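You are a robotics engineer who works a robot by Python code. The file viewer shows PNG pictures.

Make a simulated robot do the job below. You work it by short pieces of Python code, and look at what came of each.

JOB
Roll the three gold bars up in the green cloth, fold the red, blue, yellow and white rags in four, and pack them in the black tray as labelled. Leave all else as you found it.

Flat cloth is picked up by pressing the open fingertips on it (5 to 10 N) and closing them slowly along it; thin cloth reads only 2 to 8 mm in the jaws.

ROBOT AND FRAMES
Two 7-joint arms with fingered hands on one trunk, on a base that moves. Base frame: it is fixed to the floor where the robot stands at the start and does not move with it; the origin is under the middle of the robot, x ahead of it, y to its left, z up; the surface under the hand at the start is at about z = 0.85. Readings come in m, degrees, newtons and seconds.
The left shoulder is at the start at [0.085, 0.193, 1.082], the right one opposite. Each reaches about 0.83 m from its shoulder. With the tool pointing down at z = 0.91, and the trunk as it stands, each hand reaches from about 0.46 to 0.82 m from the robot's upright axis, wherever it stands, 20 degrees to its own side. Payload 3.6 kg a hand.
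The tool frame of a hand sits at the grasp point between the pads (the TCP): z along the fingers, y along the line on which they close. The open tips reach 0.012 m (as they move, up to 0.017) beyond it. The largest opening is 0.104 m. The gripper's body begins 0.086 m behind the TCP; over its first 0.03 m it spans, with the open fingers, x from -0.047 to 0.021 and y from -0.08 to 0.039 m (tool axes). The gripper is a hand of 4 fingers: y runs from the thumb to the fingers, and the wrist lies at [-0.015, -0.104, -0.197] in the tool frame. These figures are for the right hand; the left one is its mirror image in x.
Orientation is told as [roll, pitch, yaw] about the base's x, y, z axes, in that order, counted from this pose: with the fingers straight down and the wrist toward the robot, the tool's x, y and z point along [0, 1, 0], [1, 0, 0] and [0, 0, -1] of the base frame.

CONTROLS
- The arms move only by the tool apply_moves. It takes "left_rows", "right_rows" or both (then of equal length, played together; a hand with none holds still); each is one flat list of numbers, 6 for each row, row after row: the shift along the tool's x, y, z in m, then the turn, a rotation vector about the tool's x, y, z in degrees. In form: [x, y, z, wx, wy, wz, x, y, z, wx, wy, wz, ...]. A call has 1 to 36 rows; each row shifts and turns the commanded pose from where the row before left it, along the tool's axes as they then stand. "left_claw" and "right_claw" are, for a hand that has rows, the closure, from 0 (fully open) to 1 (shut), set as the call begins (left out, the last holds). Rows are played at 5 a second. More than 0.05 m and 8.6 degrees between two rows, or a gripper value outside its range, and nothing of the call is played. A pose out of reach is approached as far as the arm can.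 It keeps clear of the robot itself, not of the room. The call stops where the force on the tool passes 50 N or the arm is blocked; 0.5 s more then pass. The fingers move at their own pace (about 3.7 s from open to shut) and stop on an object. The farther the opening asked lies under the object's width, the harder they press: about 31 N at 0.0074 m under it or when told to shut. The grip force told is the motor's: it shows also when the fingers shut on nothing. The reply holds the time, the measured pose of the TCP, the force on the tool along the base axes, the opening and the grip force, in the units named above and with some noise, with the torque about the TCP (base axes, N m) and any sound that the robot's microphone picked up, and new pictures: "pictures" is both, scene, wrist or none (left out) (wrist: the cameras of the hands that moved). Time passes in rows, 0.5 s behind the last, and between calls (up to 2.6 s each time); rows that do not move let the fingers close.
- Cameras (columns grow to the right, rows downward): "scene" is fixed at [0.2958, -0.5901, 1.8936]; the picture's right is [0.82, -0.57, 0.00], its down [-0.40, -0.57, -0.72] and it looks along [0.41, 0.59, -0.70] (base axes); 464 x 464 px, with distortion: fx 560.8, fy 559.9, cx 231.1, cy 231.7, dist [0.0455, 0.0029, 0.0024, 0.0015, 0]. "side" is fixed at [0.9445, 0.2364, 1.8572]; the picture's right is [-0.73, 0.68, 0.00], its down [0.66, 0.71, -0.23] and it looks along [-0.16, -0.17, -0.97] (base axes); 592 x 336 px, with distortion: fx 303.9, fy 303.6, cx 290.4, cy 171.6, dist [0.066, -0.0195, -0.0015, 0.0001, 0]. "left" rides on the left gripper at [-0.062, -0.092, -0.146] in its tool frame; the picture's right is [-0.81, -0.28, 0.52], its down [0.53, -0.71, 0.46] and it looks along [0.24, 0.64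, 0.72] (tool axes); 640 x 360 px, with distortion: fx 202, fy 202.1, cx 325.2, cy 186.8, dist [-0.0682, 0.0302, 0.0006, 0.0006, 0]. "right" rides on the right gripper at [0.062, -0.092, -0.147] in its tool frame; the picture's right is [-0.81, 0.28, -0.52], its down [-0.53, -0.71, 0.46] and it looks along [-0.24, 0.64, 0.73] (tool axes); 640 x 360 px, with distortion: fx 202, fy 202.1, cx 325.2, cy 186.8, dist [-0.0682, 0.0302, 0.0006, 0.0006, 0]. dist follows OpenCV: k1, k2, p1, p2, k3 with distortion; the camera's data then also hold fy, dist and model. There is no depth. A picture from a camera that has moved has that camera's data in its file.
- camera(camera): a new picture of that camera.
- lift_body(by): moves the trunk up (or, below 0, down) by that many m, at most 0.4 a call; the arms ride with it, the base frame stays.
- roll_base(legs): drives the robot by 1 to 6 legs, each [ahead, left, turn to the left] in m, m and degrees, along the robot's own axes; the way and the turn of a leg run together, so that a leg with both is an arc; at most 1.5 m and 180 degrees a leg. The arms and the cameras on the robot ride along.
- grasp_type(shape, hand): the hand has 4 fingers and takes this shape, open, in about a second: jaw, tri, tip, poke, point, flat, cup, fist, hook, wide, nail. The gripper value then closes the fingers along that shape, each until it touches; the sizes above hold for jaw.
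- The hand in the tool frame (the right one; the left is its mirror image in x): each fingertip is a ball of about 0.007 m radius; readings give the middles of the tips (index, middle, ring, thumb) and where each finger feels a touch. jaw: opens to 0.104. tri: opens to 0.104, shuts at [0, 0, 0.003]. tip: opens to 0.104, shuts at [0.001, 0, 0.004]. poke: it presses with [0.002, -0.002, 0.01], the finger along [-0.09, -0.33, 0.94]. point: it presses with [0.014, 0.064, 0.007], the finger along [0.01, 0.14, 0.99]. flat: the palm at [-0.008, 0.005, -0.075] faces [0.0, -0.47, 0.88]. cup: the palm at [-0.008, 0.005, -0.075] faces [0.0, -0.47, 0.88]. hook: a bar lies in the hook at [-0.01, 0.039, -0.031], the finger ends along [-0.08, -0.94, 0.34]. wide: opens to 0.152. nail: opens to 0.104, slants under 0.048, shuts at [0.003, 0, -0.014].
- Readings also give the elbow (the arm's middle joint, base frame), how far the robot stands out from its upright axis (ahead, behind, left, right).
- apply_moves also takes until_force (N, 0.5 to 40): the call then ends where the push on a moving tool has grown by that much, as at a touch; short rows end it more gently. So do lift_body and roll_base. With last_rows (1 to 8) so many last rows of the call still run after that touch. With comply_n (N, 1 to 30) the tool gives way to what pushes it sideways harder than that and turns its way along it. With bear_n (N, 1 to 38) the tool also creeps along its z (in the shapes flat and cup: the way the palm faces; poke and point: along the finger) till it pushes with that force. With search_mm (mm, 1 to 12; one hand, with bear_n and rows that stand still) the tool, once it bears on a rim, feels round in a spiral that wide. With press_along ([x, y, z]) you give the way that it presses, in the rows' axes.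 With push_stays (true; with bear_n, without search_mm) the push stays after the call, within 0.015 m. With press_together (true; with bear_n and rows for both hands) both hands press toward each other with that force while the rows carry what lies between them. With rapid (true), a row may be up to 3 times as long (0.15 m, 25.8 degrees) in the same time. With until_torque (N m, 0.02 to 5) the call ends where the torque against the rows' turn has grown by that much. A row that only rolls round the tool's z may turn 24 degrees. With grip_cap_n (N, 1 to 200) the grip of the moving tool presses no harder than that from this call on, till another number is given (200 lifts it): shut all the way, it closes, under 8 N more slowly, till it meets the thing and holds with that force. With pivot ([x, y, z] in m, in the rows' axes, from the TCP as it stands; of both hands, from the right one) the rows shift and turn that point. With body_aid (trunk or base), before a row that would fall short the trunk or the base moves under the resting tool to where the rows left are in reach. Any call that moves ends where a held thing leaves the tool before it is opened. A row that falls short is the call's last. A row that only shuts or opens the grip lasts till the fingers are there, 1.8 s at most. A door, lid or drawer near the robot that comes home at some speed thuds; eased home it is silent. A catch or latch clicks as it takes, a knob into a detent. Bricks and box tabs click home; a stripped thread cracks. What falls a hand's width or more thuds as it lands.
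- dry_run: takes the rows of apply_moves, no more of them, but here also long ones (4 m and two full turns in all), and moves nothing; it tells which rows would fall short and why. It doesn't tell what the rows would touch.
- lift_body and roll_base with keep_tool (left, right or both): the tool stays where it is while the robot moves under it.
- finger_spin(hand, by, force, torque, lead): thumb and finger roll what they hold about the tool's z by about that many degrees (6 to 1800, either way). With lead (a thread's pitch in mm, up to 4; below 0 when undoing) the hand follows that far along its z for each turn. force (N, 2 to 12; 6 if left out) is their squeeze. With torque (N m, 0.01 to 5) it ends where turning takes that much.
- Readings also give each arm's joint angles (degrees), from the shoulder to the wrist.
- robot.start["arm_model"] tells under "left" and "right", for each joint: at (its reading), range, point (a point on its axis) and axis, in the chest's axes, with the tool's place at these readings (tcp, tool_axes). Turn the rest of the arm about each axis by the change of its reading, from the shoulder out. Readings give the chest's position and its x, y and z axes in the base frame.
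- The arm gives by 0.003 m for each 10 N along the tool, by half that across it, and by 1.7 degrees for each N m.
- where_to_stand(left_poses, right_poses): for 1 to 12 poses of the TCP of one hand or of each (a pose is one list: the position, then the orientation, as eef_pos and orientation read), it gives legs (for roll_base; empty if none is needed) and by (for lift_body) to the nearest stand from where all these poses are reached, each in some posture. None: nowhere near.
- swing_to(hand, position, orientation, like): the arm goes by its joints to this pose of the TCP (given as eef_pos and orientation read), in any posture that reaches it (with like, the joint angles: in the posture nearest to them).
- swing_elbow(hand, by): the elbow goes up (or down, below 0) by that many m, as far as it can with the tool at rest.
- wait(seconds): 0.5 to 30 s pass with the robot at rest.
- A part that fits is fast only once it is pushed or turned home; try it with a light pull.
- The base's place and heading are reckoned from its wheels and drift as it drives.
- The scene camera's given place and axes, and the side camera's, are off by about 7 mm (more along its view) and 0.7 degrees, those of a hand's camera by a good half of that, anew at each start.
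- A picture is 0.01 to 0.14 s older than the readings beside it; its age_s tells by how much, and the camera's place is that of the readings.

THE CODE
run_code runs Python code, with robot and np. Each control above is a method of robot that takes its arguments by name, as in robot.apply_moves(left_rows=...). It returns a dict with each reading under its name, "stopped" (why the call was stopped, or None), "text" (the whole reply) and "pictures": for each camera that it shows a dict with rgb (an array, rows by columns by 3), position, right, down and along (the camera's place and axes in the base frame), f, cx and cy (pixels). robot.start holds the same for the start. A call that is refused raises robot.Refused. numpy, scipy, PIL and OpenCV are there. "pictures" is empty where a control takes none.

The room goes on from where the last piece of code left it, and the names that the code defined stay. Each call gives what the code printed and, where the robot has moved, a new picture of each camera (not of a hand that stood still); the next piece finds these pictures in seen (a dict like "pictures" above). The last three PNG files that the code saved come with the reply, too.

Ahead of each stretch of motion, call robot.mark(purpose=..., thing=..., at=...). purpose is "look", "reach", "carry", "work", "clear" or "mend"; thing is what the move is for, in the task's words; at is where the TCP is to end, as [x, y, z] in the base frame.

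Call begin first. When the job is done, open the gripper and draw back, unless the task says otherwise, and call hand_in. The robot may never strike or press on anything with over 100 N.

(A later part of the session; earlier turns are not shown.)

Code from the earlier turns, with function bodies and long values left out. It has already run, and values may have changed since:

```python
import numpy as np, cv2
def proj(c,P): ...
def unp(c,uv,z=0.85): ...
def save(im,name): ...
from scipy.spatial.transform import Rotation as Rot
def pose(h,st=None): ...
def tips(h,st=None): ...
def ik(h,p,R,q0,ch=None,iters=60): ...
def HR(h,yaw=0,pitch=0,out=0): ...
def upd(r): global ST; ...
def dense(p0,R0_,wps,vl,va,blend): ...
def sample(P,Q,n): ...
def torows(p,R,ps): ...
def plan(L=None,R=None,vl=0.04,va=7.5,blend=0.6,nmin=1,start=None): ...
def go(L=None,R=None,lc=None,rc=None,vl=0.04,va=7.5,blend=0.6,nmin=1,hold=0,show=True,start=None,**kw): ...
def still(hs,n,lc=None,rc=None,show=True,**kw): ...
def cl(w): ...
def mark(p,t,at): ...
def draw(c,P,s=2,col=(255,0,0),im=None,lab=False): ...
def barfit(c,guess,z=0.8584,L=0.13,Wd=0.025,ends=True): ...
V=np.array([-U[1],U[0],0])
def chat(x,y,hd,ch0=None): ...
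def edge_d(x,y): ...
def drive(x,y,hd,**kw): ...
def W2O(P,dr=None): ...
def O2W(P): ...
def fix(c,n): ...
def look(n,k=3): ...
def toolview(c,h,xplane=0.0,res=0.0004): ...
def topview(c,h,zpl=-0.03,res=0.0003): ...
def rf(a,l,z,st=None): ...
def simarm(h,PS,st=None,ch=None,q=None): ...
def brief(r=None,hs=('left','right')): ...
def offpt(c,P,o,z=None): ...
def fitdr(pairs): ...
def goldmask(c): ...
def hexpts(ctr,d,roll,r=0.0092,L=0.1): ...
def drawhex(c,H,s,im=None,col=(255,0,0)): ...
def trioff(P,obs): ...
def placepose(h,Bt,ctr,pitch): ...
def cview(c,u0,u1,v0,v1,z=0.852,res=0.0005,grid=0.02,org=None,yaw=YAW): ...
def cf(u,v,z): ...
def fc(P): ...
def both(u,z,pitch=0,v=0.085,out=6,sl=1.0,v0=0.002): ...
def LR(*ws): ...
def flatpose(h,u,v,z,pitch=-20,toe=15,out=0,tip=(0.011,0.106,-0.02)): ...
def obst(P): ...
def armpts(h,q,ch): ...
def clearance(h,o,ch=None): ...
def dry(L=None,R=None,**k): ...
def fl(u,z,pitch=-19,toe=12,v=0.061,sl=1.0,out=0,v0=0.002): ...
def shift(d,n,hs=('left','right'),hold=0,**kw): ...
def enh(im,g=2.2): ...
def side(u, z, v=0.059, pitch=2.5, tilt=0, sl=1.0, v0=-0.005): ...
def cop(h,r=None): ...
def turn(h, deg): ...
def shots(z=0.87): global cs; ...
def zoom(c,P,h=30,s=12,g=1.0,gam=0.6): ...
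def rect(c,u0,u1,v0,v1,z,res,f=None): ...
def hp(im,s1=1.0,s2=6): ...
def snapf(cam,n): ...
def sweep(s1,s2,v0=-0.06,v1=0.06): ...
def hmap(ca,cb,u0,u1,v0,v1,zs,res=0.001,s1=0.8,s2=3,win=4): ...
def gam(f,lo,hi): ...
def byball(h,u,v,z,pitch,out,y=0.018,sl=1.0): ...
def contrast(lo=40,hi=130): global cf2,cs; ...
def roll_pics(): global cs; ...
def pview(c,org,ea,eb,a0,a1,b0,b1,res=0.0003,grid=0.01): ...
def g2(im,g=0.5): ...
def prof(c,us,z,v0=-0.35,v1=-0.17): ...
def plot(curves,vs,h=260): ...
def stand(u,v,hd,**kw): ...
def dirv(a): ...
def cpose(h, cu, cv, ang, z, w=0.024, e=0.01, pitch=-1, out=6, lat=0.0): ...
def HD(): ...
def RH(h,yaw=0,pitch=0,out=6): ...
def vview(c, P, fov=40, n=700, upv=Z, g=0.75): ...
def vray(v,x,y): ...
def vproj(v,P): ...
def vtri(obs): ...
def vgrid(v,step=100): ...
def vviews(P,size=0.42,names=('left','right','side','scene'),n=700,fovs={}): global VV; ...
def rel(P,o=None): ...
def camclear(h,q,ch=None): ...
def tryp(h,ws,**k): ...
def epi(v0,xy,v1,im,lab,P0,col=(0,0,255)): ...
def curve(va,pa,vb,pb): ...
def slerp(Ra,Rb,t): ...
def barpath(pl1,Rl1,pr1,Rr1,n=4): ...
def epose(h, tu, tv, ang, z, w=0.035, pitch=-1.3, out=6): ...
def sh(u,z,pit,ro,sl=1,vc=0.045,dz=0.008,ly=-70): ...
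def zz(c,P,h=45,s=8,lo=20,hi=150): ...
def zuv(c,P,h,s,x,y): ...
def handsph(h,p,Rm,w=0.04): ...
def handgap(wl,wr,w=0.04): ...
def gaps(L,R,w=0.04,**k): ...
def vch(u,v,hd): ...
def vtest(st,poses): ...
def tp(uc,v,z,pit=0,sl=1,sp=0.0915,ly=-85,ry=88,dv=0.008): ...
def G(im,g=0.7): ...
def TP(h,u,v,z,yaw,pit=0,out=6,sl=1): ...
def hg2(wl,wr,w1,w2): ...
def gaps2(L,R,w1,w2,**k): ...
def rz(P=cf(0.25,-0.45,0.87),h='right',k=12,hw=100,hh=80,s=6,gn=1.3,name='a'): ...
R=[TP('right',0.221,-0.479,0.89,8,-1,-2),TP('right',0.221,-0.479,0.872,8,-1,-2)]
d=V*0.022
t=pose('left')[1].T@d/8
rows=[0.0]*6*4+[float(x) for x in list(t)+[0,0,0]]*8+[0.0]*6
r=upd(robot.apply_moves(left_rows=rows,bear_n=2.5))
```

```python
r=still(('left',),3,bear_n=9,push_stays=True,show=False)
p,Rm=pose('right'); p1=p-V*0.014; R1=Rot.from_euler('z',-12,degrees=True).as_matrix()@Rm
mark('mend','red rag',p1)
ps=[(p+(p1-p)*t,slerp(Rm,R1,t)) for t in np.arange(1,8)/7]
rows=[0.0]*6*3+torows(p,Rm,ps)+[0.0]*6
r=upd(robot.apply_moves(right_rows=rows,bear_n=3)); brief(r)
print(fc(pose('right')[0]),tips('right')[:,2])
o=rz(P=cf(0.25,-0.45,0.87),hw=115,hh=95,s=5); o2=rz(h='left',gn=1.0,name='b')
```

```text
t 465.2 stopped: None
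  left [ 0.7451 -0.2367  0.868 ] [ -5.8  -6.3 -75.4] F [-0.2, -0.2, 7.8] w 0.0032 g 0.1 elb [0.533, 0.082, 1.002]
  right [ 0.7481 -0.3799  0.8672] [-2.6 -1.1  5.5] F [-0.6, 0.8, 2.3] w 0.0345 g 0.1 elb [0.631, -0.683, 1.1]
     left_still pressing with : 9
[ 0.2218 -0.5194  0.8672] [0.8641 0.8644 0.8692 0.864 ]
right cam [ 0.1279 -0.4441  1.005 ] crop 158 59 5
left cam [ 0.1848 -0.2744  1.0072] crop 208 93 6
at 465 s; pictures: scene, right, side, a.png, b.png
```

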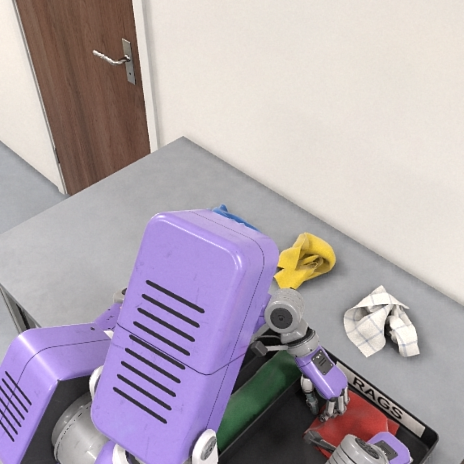

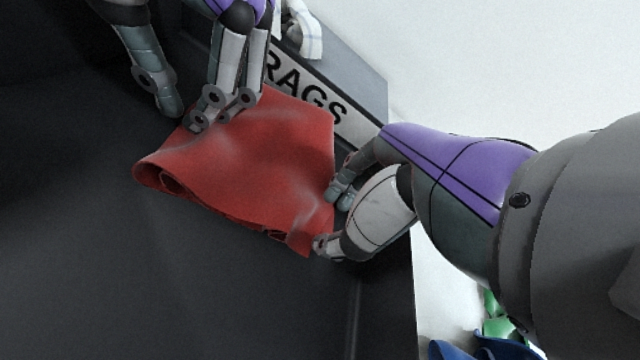

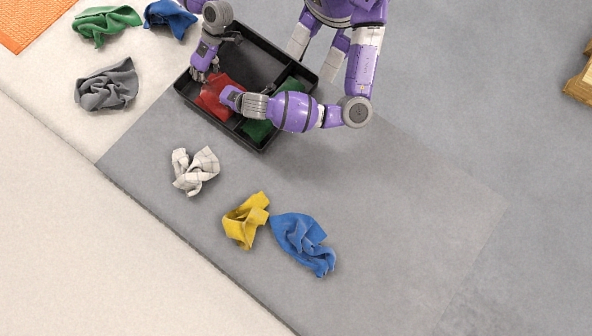

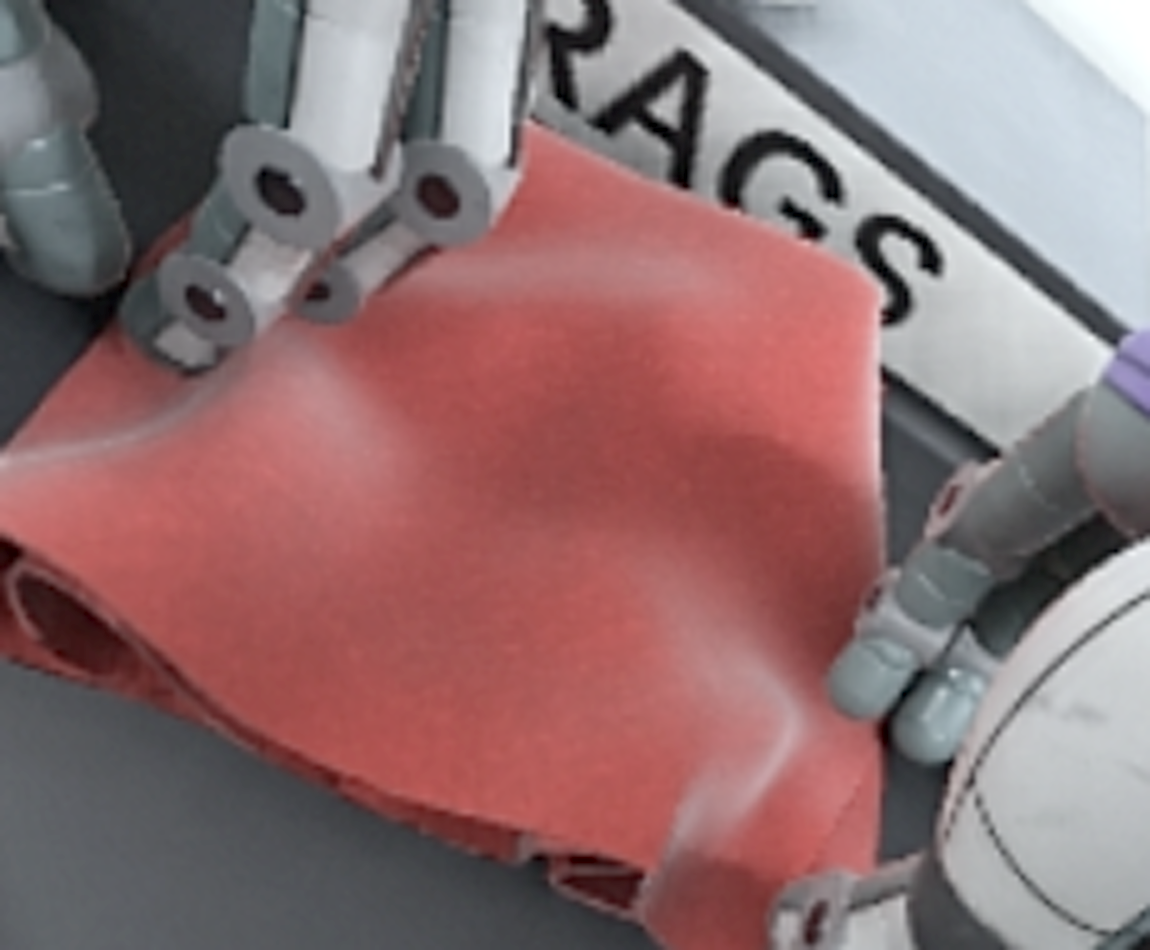

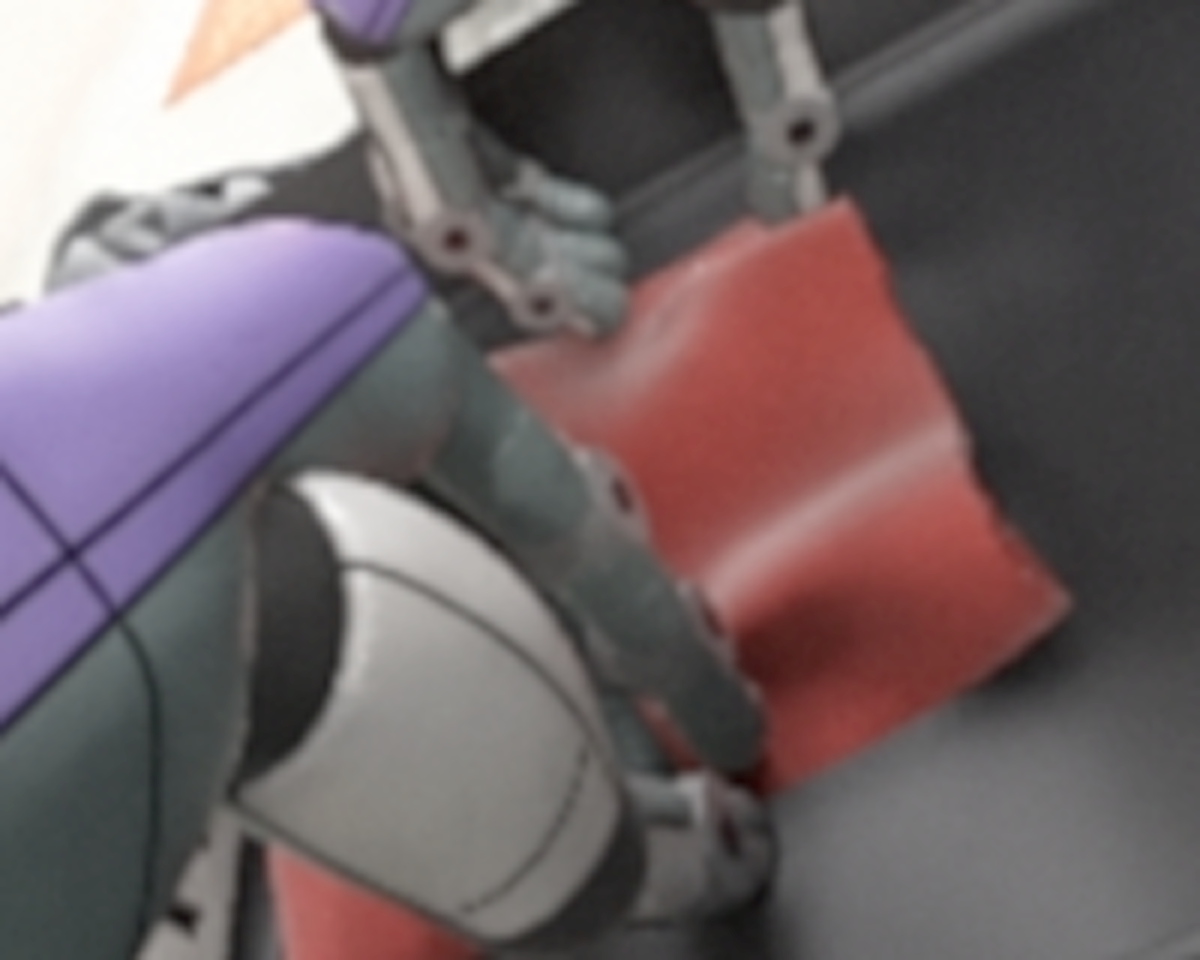

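```python
L=[TP('left',0.242,-0.378,0.895,-85,-6,6),TP('left',0.24,-0.33,0.97,-75,-6,6)]
R=[TP('right',0.222,-0.52,0.895,-4,-1,-2),TP('right',0.24,-0.56,0.965,-4,-2,2)]
if dry(L,R):
    mark('clear','red rag',L[-1][0]); r=go(L,R,lc=cl(0.035),rc=cl(0.035),hold=1,grip_cap_n=18)
    cs={n:look(n,6) for n in ['left','right','side','scene']}
    o=rz(P=cf(0.26,-0.45,0.87),hw=115,hh=95,s=5)
    save(np.hstack([G(cview(cs[n],0.14,0.36,-0.56,-0.34,z=0.862,res=0.0005,grid=0.02)) for n in ['right','left','side']]),'b')
```

```text
6 rows: every row is in reach
   left low elbow [0.533 0.082 1.004] end q [ 87.  42. -52. 112.  90. -72. -14.] err 0.0 clear (np.float64(0.054), 'bulb', 'tray', 0)
   right low elbow [ 0.631 -0.683  1.102] end q [113.  67. -85. 139.  51. -81.  79.] err 0.0 clear (np.float64(0.068), 'j7', 'tray', 0)
   arm to arm (np.float64(0.127), 'cam', 'cam', 0)
t 466.9 stopped: None
  left [ 0.7365 -0.1898  0.966 ] [ -6.3  -5.8 -65.9] F [0.3, -0.4, -0.1] w 0.0352 g 0.1 elb [0.521, 0.122, 1.046]
  right [ 0.7732 -0.4175  0.9636] [ 2.  -2.   5.5] F [-0.7, 0.1, 0.2] w 0.0361 g 0.0 elb [0.59, -0.73, 1.149]
right cam [ 0.1435 -0.4964  1.1047] crop 96 99 5
at 467 s; pictures: scene, right, left, side, a.png, b.png
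```

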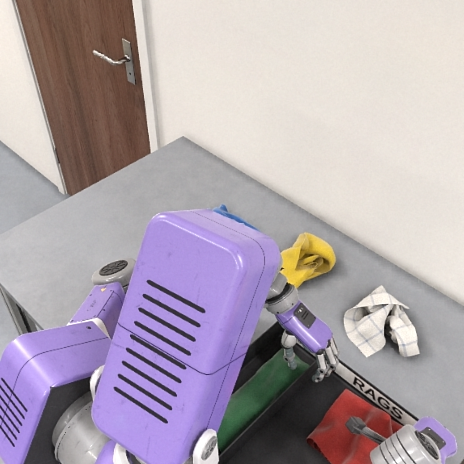

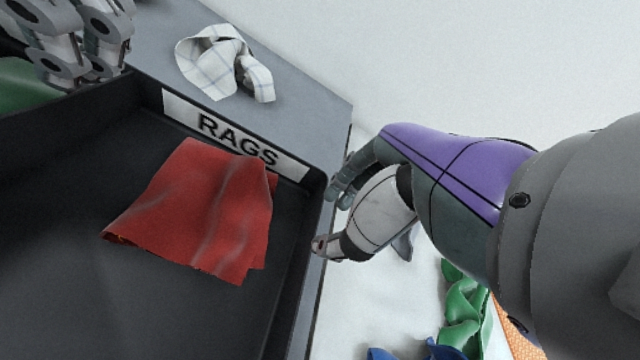

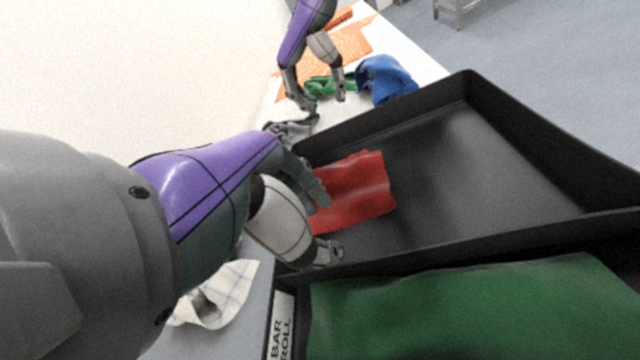

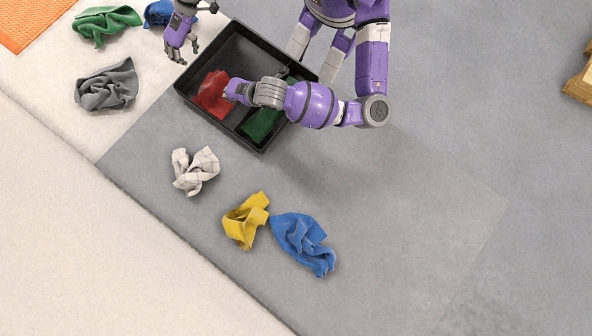

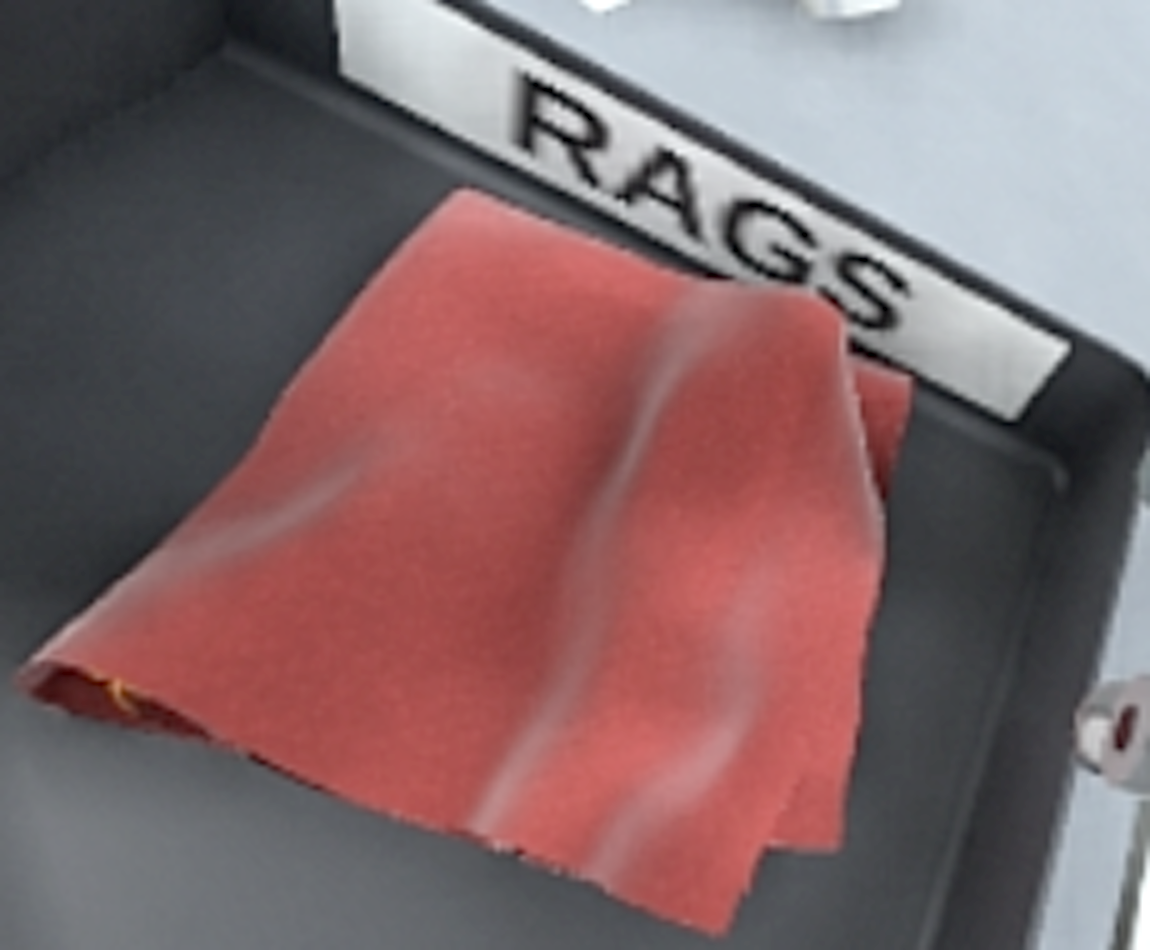

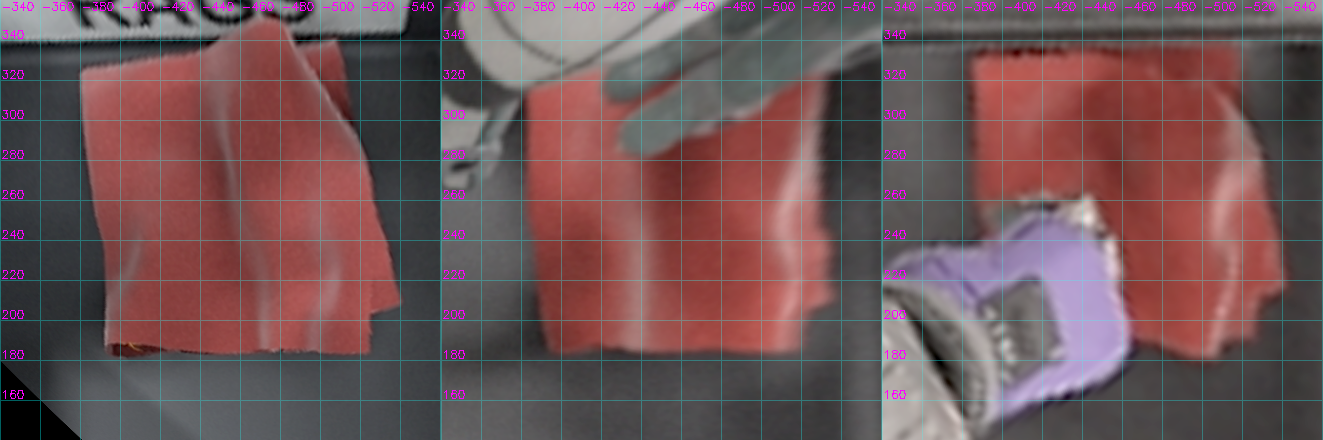

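```python
P=cf(0.315,-0.485,0.875)
ims=[]
for n in ['right','scene','side','left']:
    c=snapf(n,12); x,y=proj(c,P).ravel().astype(int); h={'right':30,'scene':30,'side':18,'left':22}[n]
    f=np.pad(c['f32'],((60,60),(60,60),(0,0)))[y+60-h:y+60+h,x+60-h:x+60+h]
    ims.append(G(cv2.resize(np.clip(f*1.2,0,255).astype(np.uint8),(600,600),interpolation=cv2.INTER_CUBIC),0.7)); print(n,fc(c['position']))
save(np.vstack([np.hstack(ims[:2]),np.hstack(ims[2:])]),'a')
```

```text
right [ 0.1435 -0.4964  1.1047]
scene [-0.2559 -0.6528  1.8956]
side [0.5143 0.0606 1.8506]
left [ 0.1688 -0.2387  1.1064]
at 467 s; pictures: a.png
```

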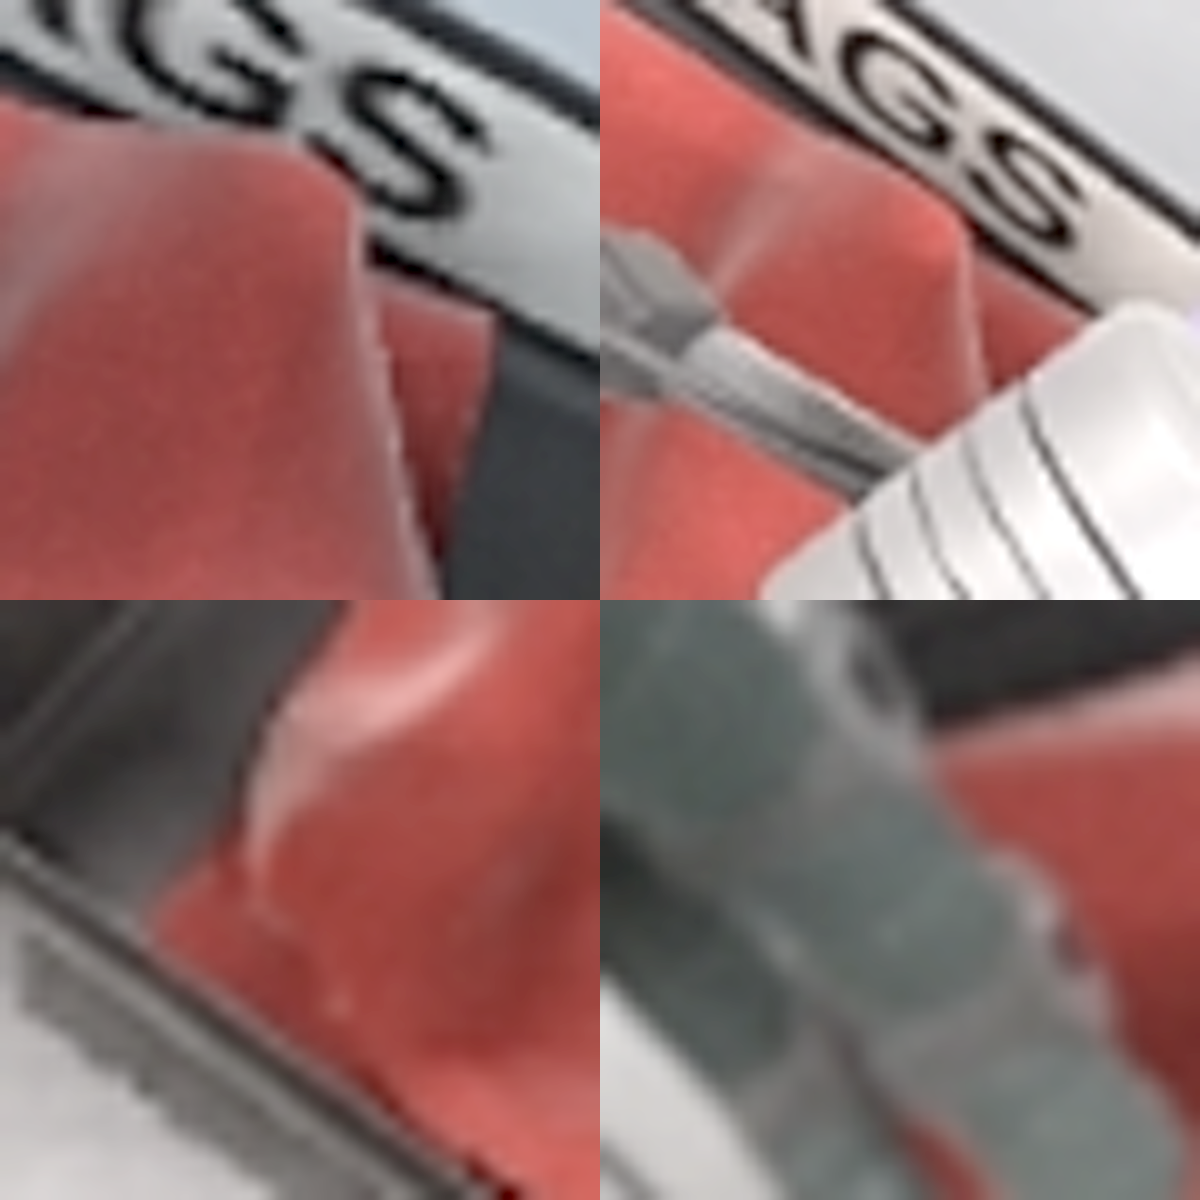

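```python
L=[TP('left',0.275,-0.44,0.95,-75,0,8),TP('left',0.283,-0.482,0.915,-77,0,8),TP('left',0.283,-0.482,0.881,-77,0,8)]
R=[TP('right',0.24,-0.615,0.965,-4,-2,3)]
g=gaps2(L,R,0.05,0.035); print(g)
if dry(L,R) and min(g)>0.012:
    mark('mend','red rag',L[-1][0]); r=go(L[:2],R,lc=cl(0.05)); r=go(L=L[2:],vl=0.012,until_force=3)
    print([fc(p).round(3) for p in tips('left')])
    o=rz(P=cf(0.28,-0.47,0.87))
```

```text
[0.148, 0.142, 0.119, 0.097, 0.079, 0.067, 0.071, 0.078, 0.079]
9 rows: every row is in reach
   left low elbow [ 0.604 -0.015  1.026] end q [ 90.  12. -65.  83.  77. -69. -15.] err 0.0002 clear (np.float64(0.064), 'fore', 'tray', 8)
   right low elbow [ 0.59  -0.73   1.149] end q [112.  78. -84. 137.  54. -71.  69.] err 0.0002 clear (np.float64(0.16), 'j7', 'tray', 2)
   arm to arm (np.float64(0.124), 'cam', 'cam', 5)
t 468.9 stopped: None
  left [ 0.8024 -0.3334  0.9149] [ -8.   -0.2 -67.5] F [-0.1, -0.3, -0.1] w 0.0471 g 0.1 elb [0.61, -0.013, 1.041]
  right [ 0.7812 -0.4714  0.9649] [ 3.1 -1.8  5.4] F [-0.5, 0.0, 0.2] w 0.0361 g 0.0 elb [0.538, -0.763, 1.154]
t 470.9 stopped: None
  left [ 0.8027 -0.3331  0.8812] [ -8.   -0.2 -68. ] F [-0.2, -0.4, 0.0] w 0.0471 g 0.1 elb [0.604, -0.015, 1.025]
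[array([ 0.285, -0.514,  0.878]), array([ 0.301, -0.511,  0.877]), array([ 0.316, -0.507,  0.877]), array([ 0.275, -0.452,  0.878])]
right cam [ 0.1432 -0.5534  1.1073] crop 94 90 6
at 471 s; pictures: scene, right, left, side, a.png
```

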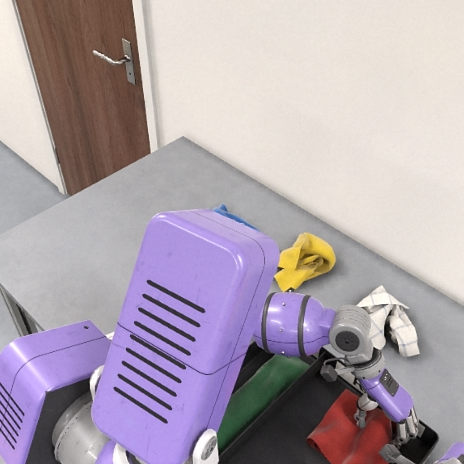

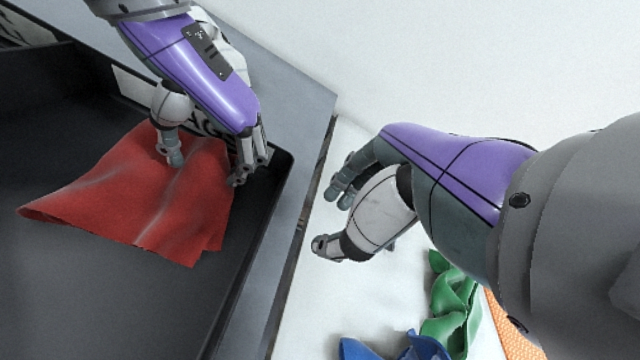

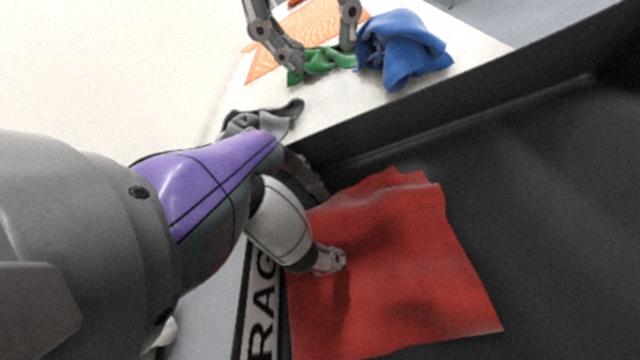

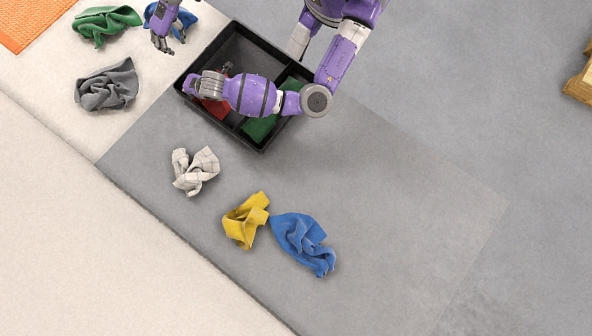

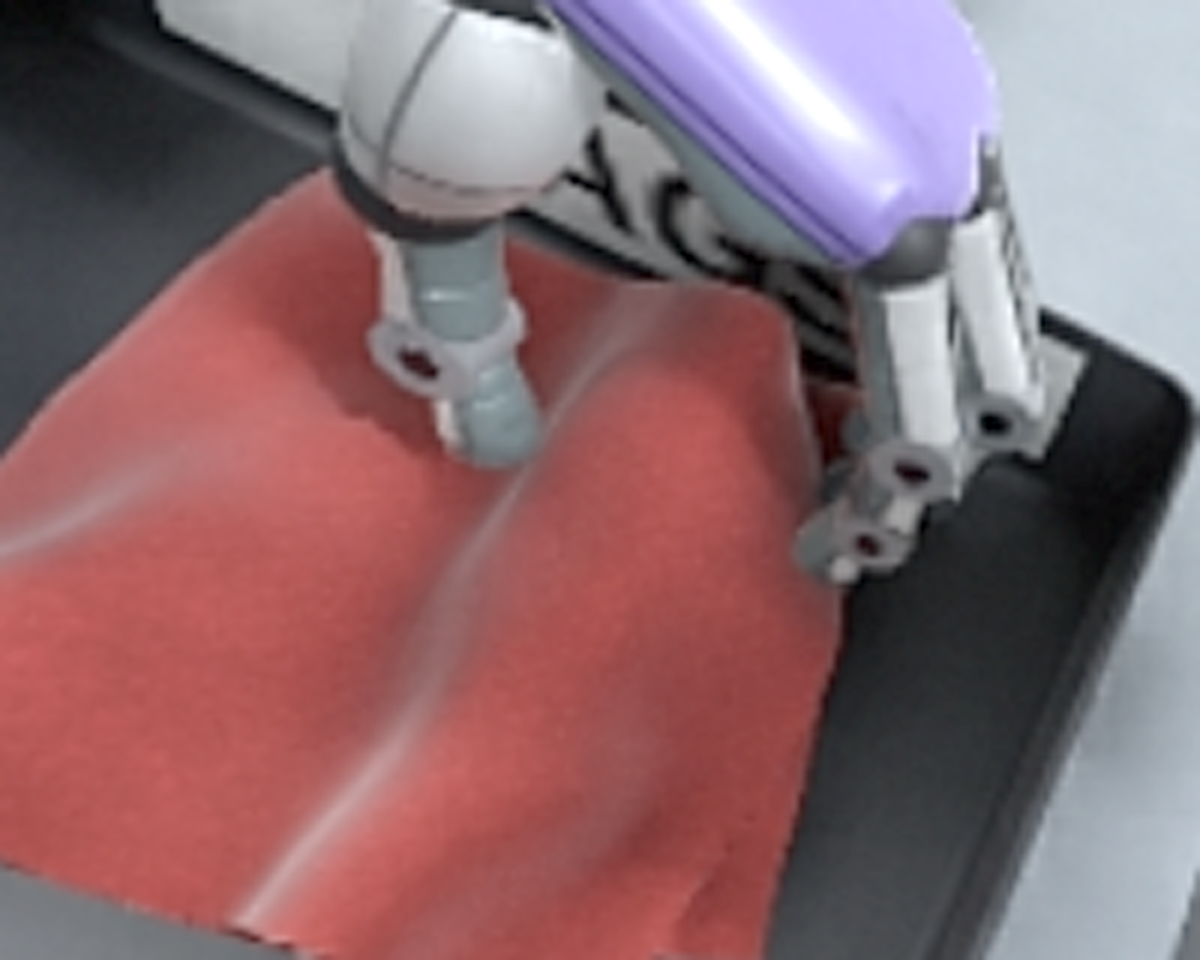

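```python
L=[TP('left',0.283,-0.467,0.882,-77,0,8),TP('left',0.281,-0.448,0.895,-77,0,8),TP('left',0.280,-0.432,0.905,-77,0,8)]
mark('mend','red rag',L[-1][0]); r=go(L=L,vl=0.008,hold=1)
o=rz(P=cf(0.28,-0.46,0.87))
```

```text
t 473.4 stopped: None
  left [ 0.7911 -0.2839  0.9052] [ -7.8   0.5 -67.4] F [0.3, -0.3, -0.2] w 0.0471 g 0.1 elb [0.591, 0.027, 1.036]
right cam [ 0.1432 -0.5535  1.1073] crop 86 86 6
at 473 s; pictures: scene, left, side, a.png
```

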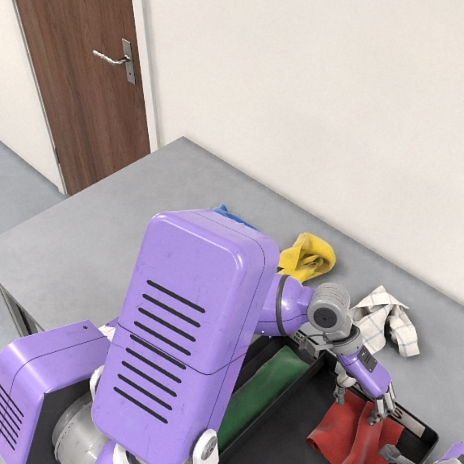

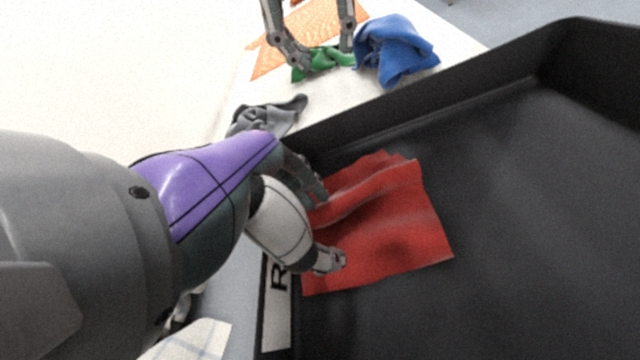

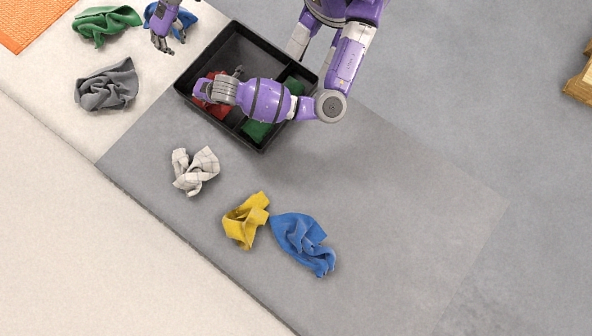

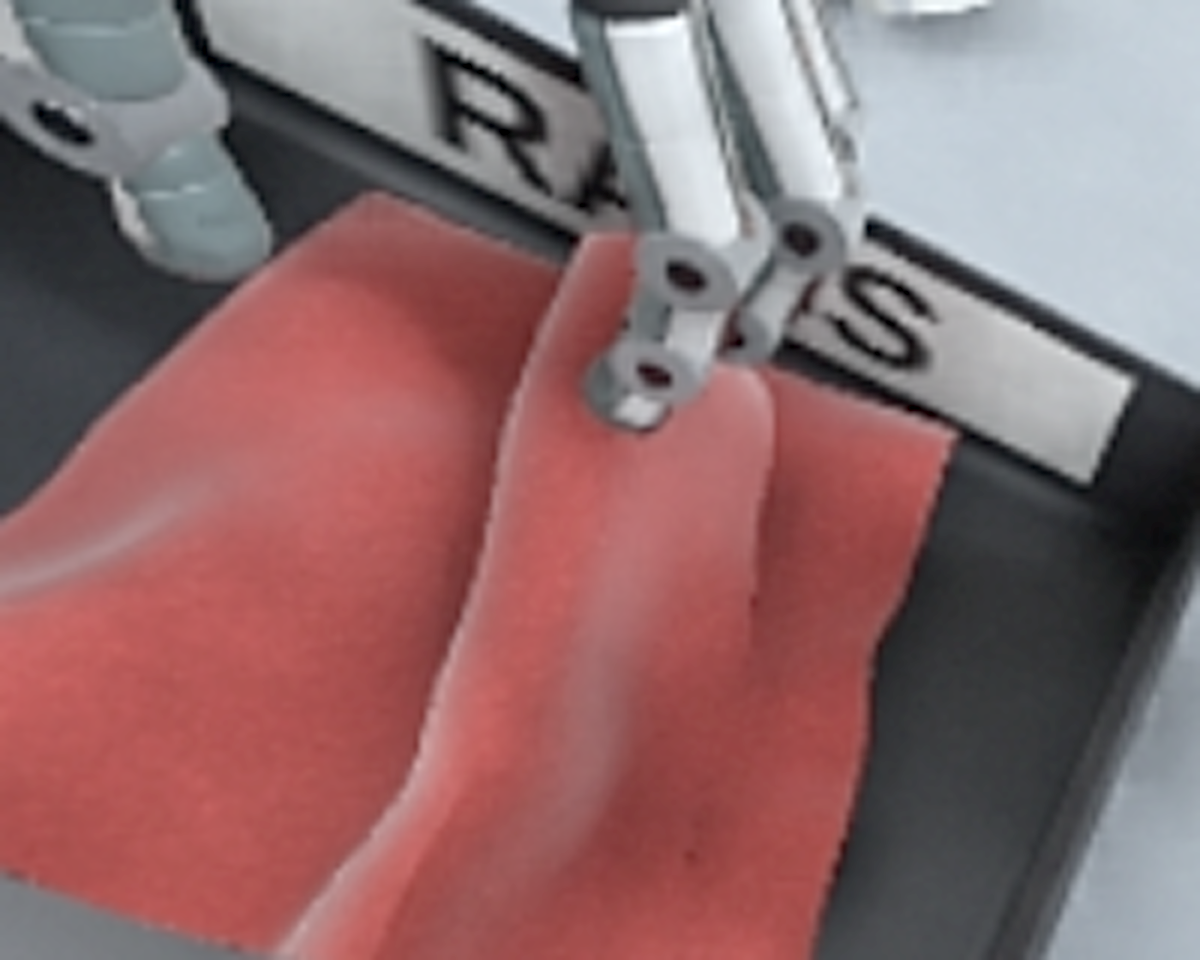

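```python
c,x0,y0=o
for nm,(x,y) in dict(nose_far=(770,400),nose2=(760,520),nose3=(750,640),ruck_in=(500,460),ruck_far=(590,240),botcorner=(955,435)).items():
    print(nm,[fc(np.array(unp(c,(x0+x/6,y0+y/6),z)).ravel()).round(3) for z in (0.86,0.875,0.89)])
o2=rz(P=cf(0.28,-0.46,0.87),h='left',gn=1.0,name='b')
```

```text
nose_far [array([ 0.324, -0.47 ,  0.86 ]), array([ 0.313, -0.475,  0.875]), array([ 0.302, -0.48 ,  0.89 ])]
nose2 [array([ 0.294, -0.485,  0.86 ]), array([ 0.285, -0.489,  0.875]), array([ 0.276, -0.493,  0.89 ])]
nose3 [array([ 0.268, -0.498,  0.86 ]), array([ 0.26 , -0.502,  0.875]), array([ 0.253, -0.505,  0.89 ])]
ruck_in [array([ 0.28 , -0.438,  0.86 ]), array([ 0.272, -0.445,  0.875]), array([ 0.264, -0.452,  0.89 ])]
ruck_far [array([ 0.342, -0.417,  0.86 ]), array([ 0.33 , -0.425,  0.875]), array([ 0.318, -0.433,  0.89 ])]
botcorner [array([ 0.34 , -0.508,  0.86 ]), array([ 0.328, -0.511,  0.875]), array([ 0.316, -0.514,  0.89 ])]
left cam [ 0.2178 -0.3532  1.0578] crop 234 132 6
at 473 s; pictures: b.png
```

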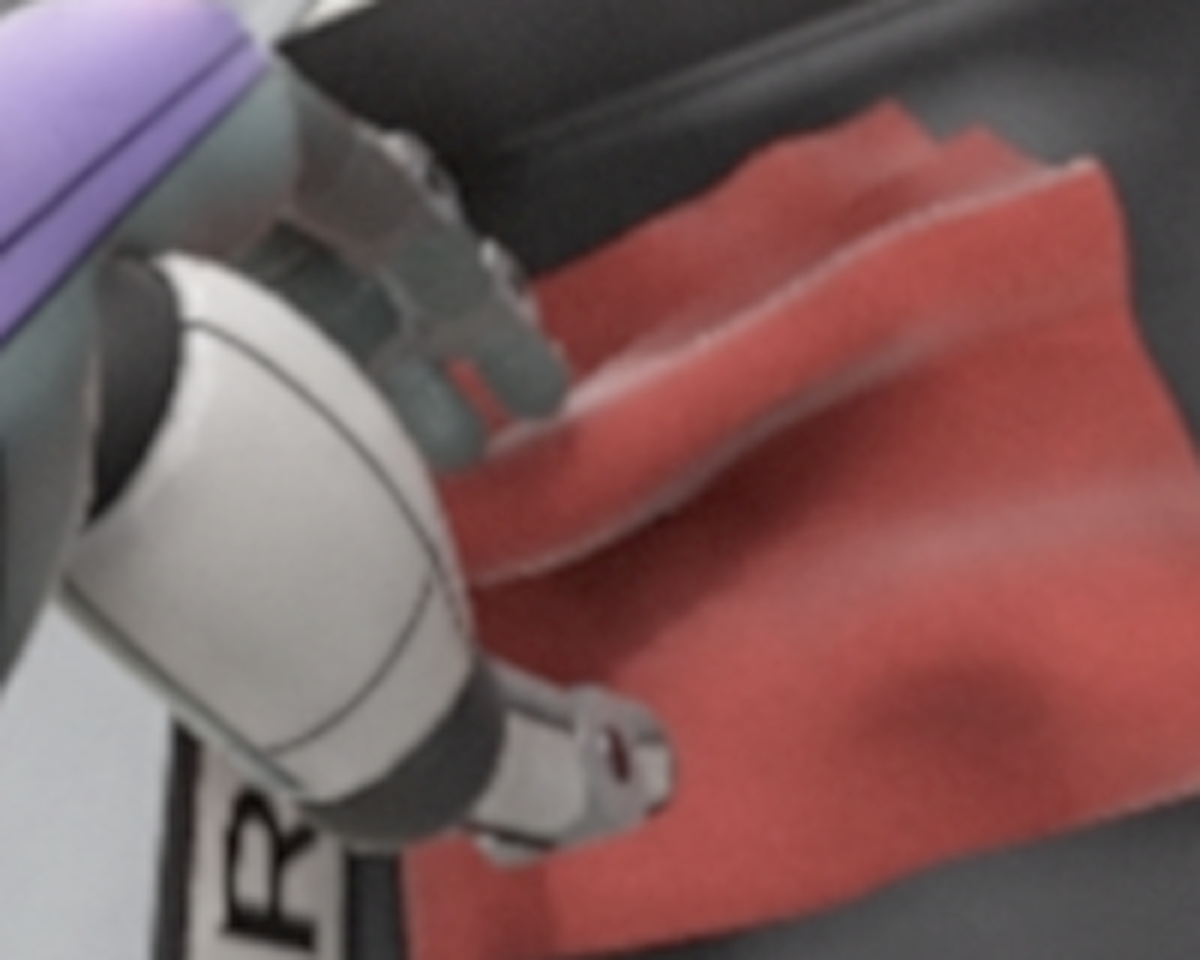

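```python
R=[TP('right',0.29,-0.69,0.965,8,-2,3)]
L=[TP('left',0.282,-0.445,0.925,-77,0,8)]
if dry(L,R):
    mark('look','red rag',R[-1][0]); r=go(L,R,hold=1)
    o=rz(P=cf(0.28,-0.47,0.87),hw=80,hh=65,s=7,k=16)
```

```text
6 rows: every row is in reach
   left low elbow [0.592 0.027 1.036] end q [ 94.  18. -62.  89.  81. -73. -14.] err 0.0001 clear (np.float64(0.085), 'fore', 'tray', 0)
   right low elbow [ 0.537 -0.763  1.154] end q [112.  83. -83. 117.  72. -55.  33.] err 0.0 clear (np.float64(0.167), 'j7', 'tray', 0)
   arm to arm (np.float64(0.169), 'cam', 'cam', 0)
t 475.0 stopped: None
  left [ 0.7948 -0.2966  0.925 ] [ -8.   -0.1 -67.9] F [0.2, -0.4, -0.3] w 0.0471 g 0.2 elb [0.6, 0.018, 1.044]
  right [ 0.8427 -0.5377  0.9646] [ 3. -2. 17.] F [-0.5, 0.1, 0.4] w 0.0361 g 0.1 elb [0.516, -0.773, 1.156]
right cam [ 0.1823 -0.6495  1.1069] crop 46 77 7
at 475 s; pictures: scene, right, left, side, a.png
```

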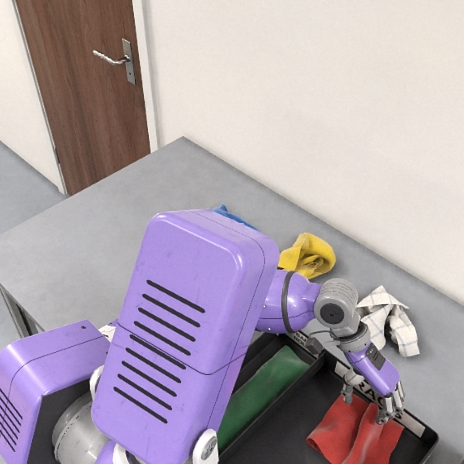

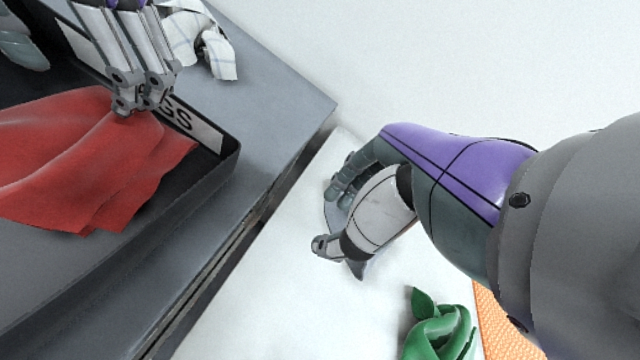

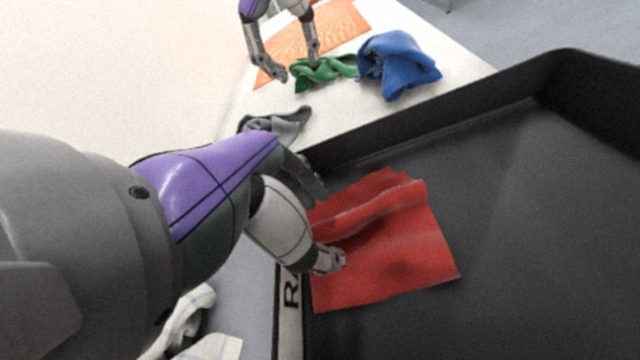

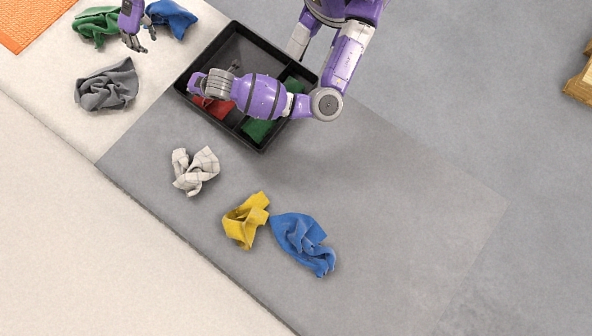

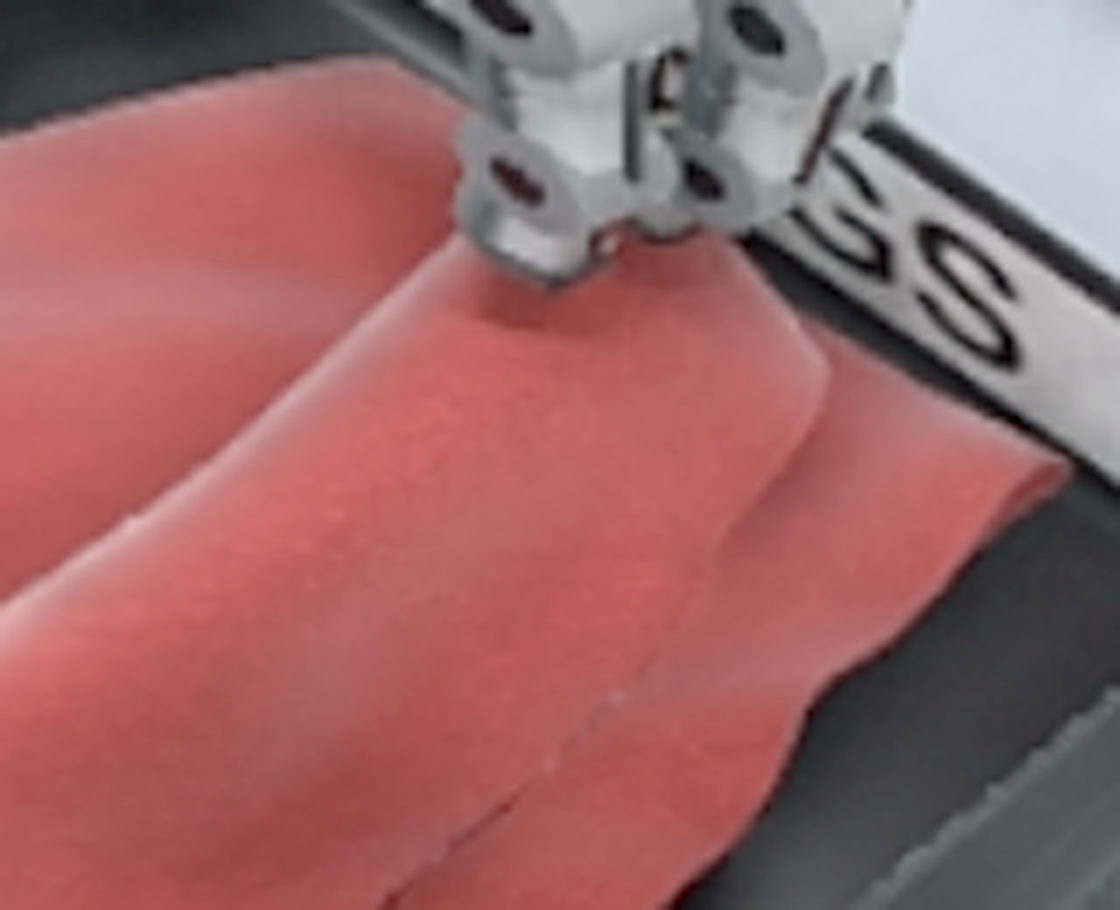

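```python
c=o[0]
save(np.hstack([G(cview(c,0.16,0.36,-0.56,-0.36,z=0.861,res=0.0003,grid=0.01)),G(cview(look('left',6),0.16,0.36,-0.56,-0.36,z=0.861,res=0.0003,grid=0.01))]),'a')
```

```text
at 475 s; pictures: a.png
```

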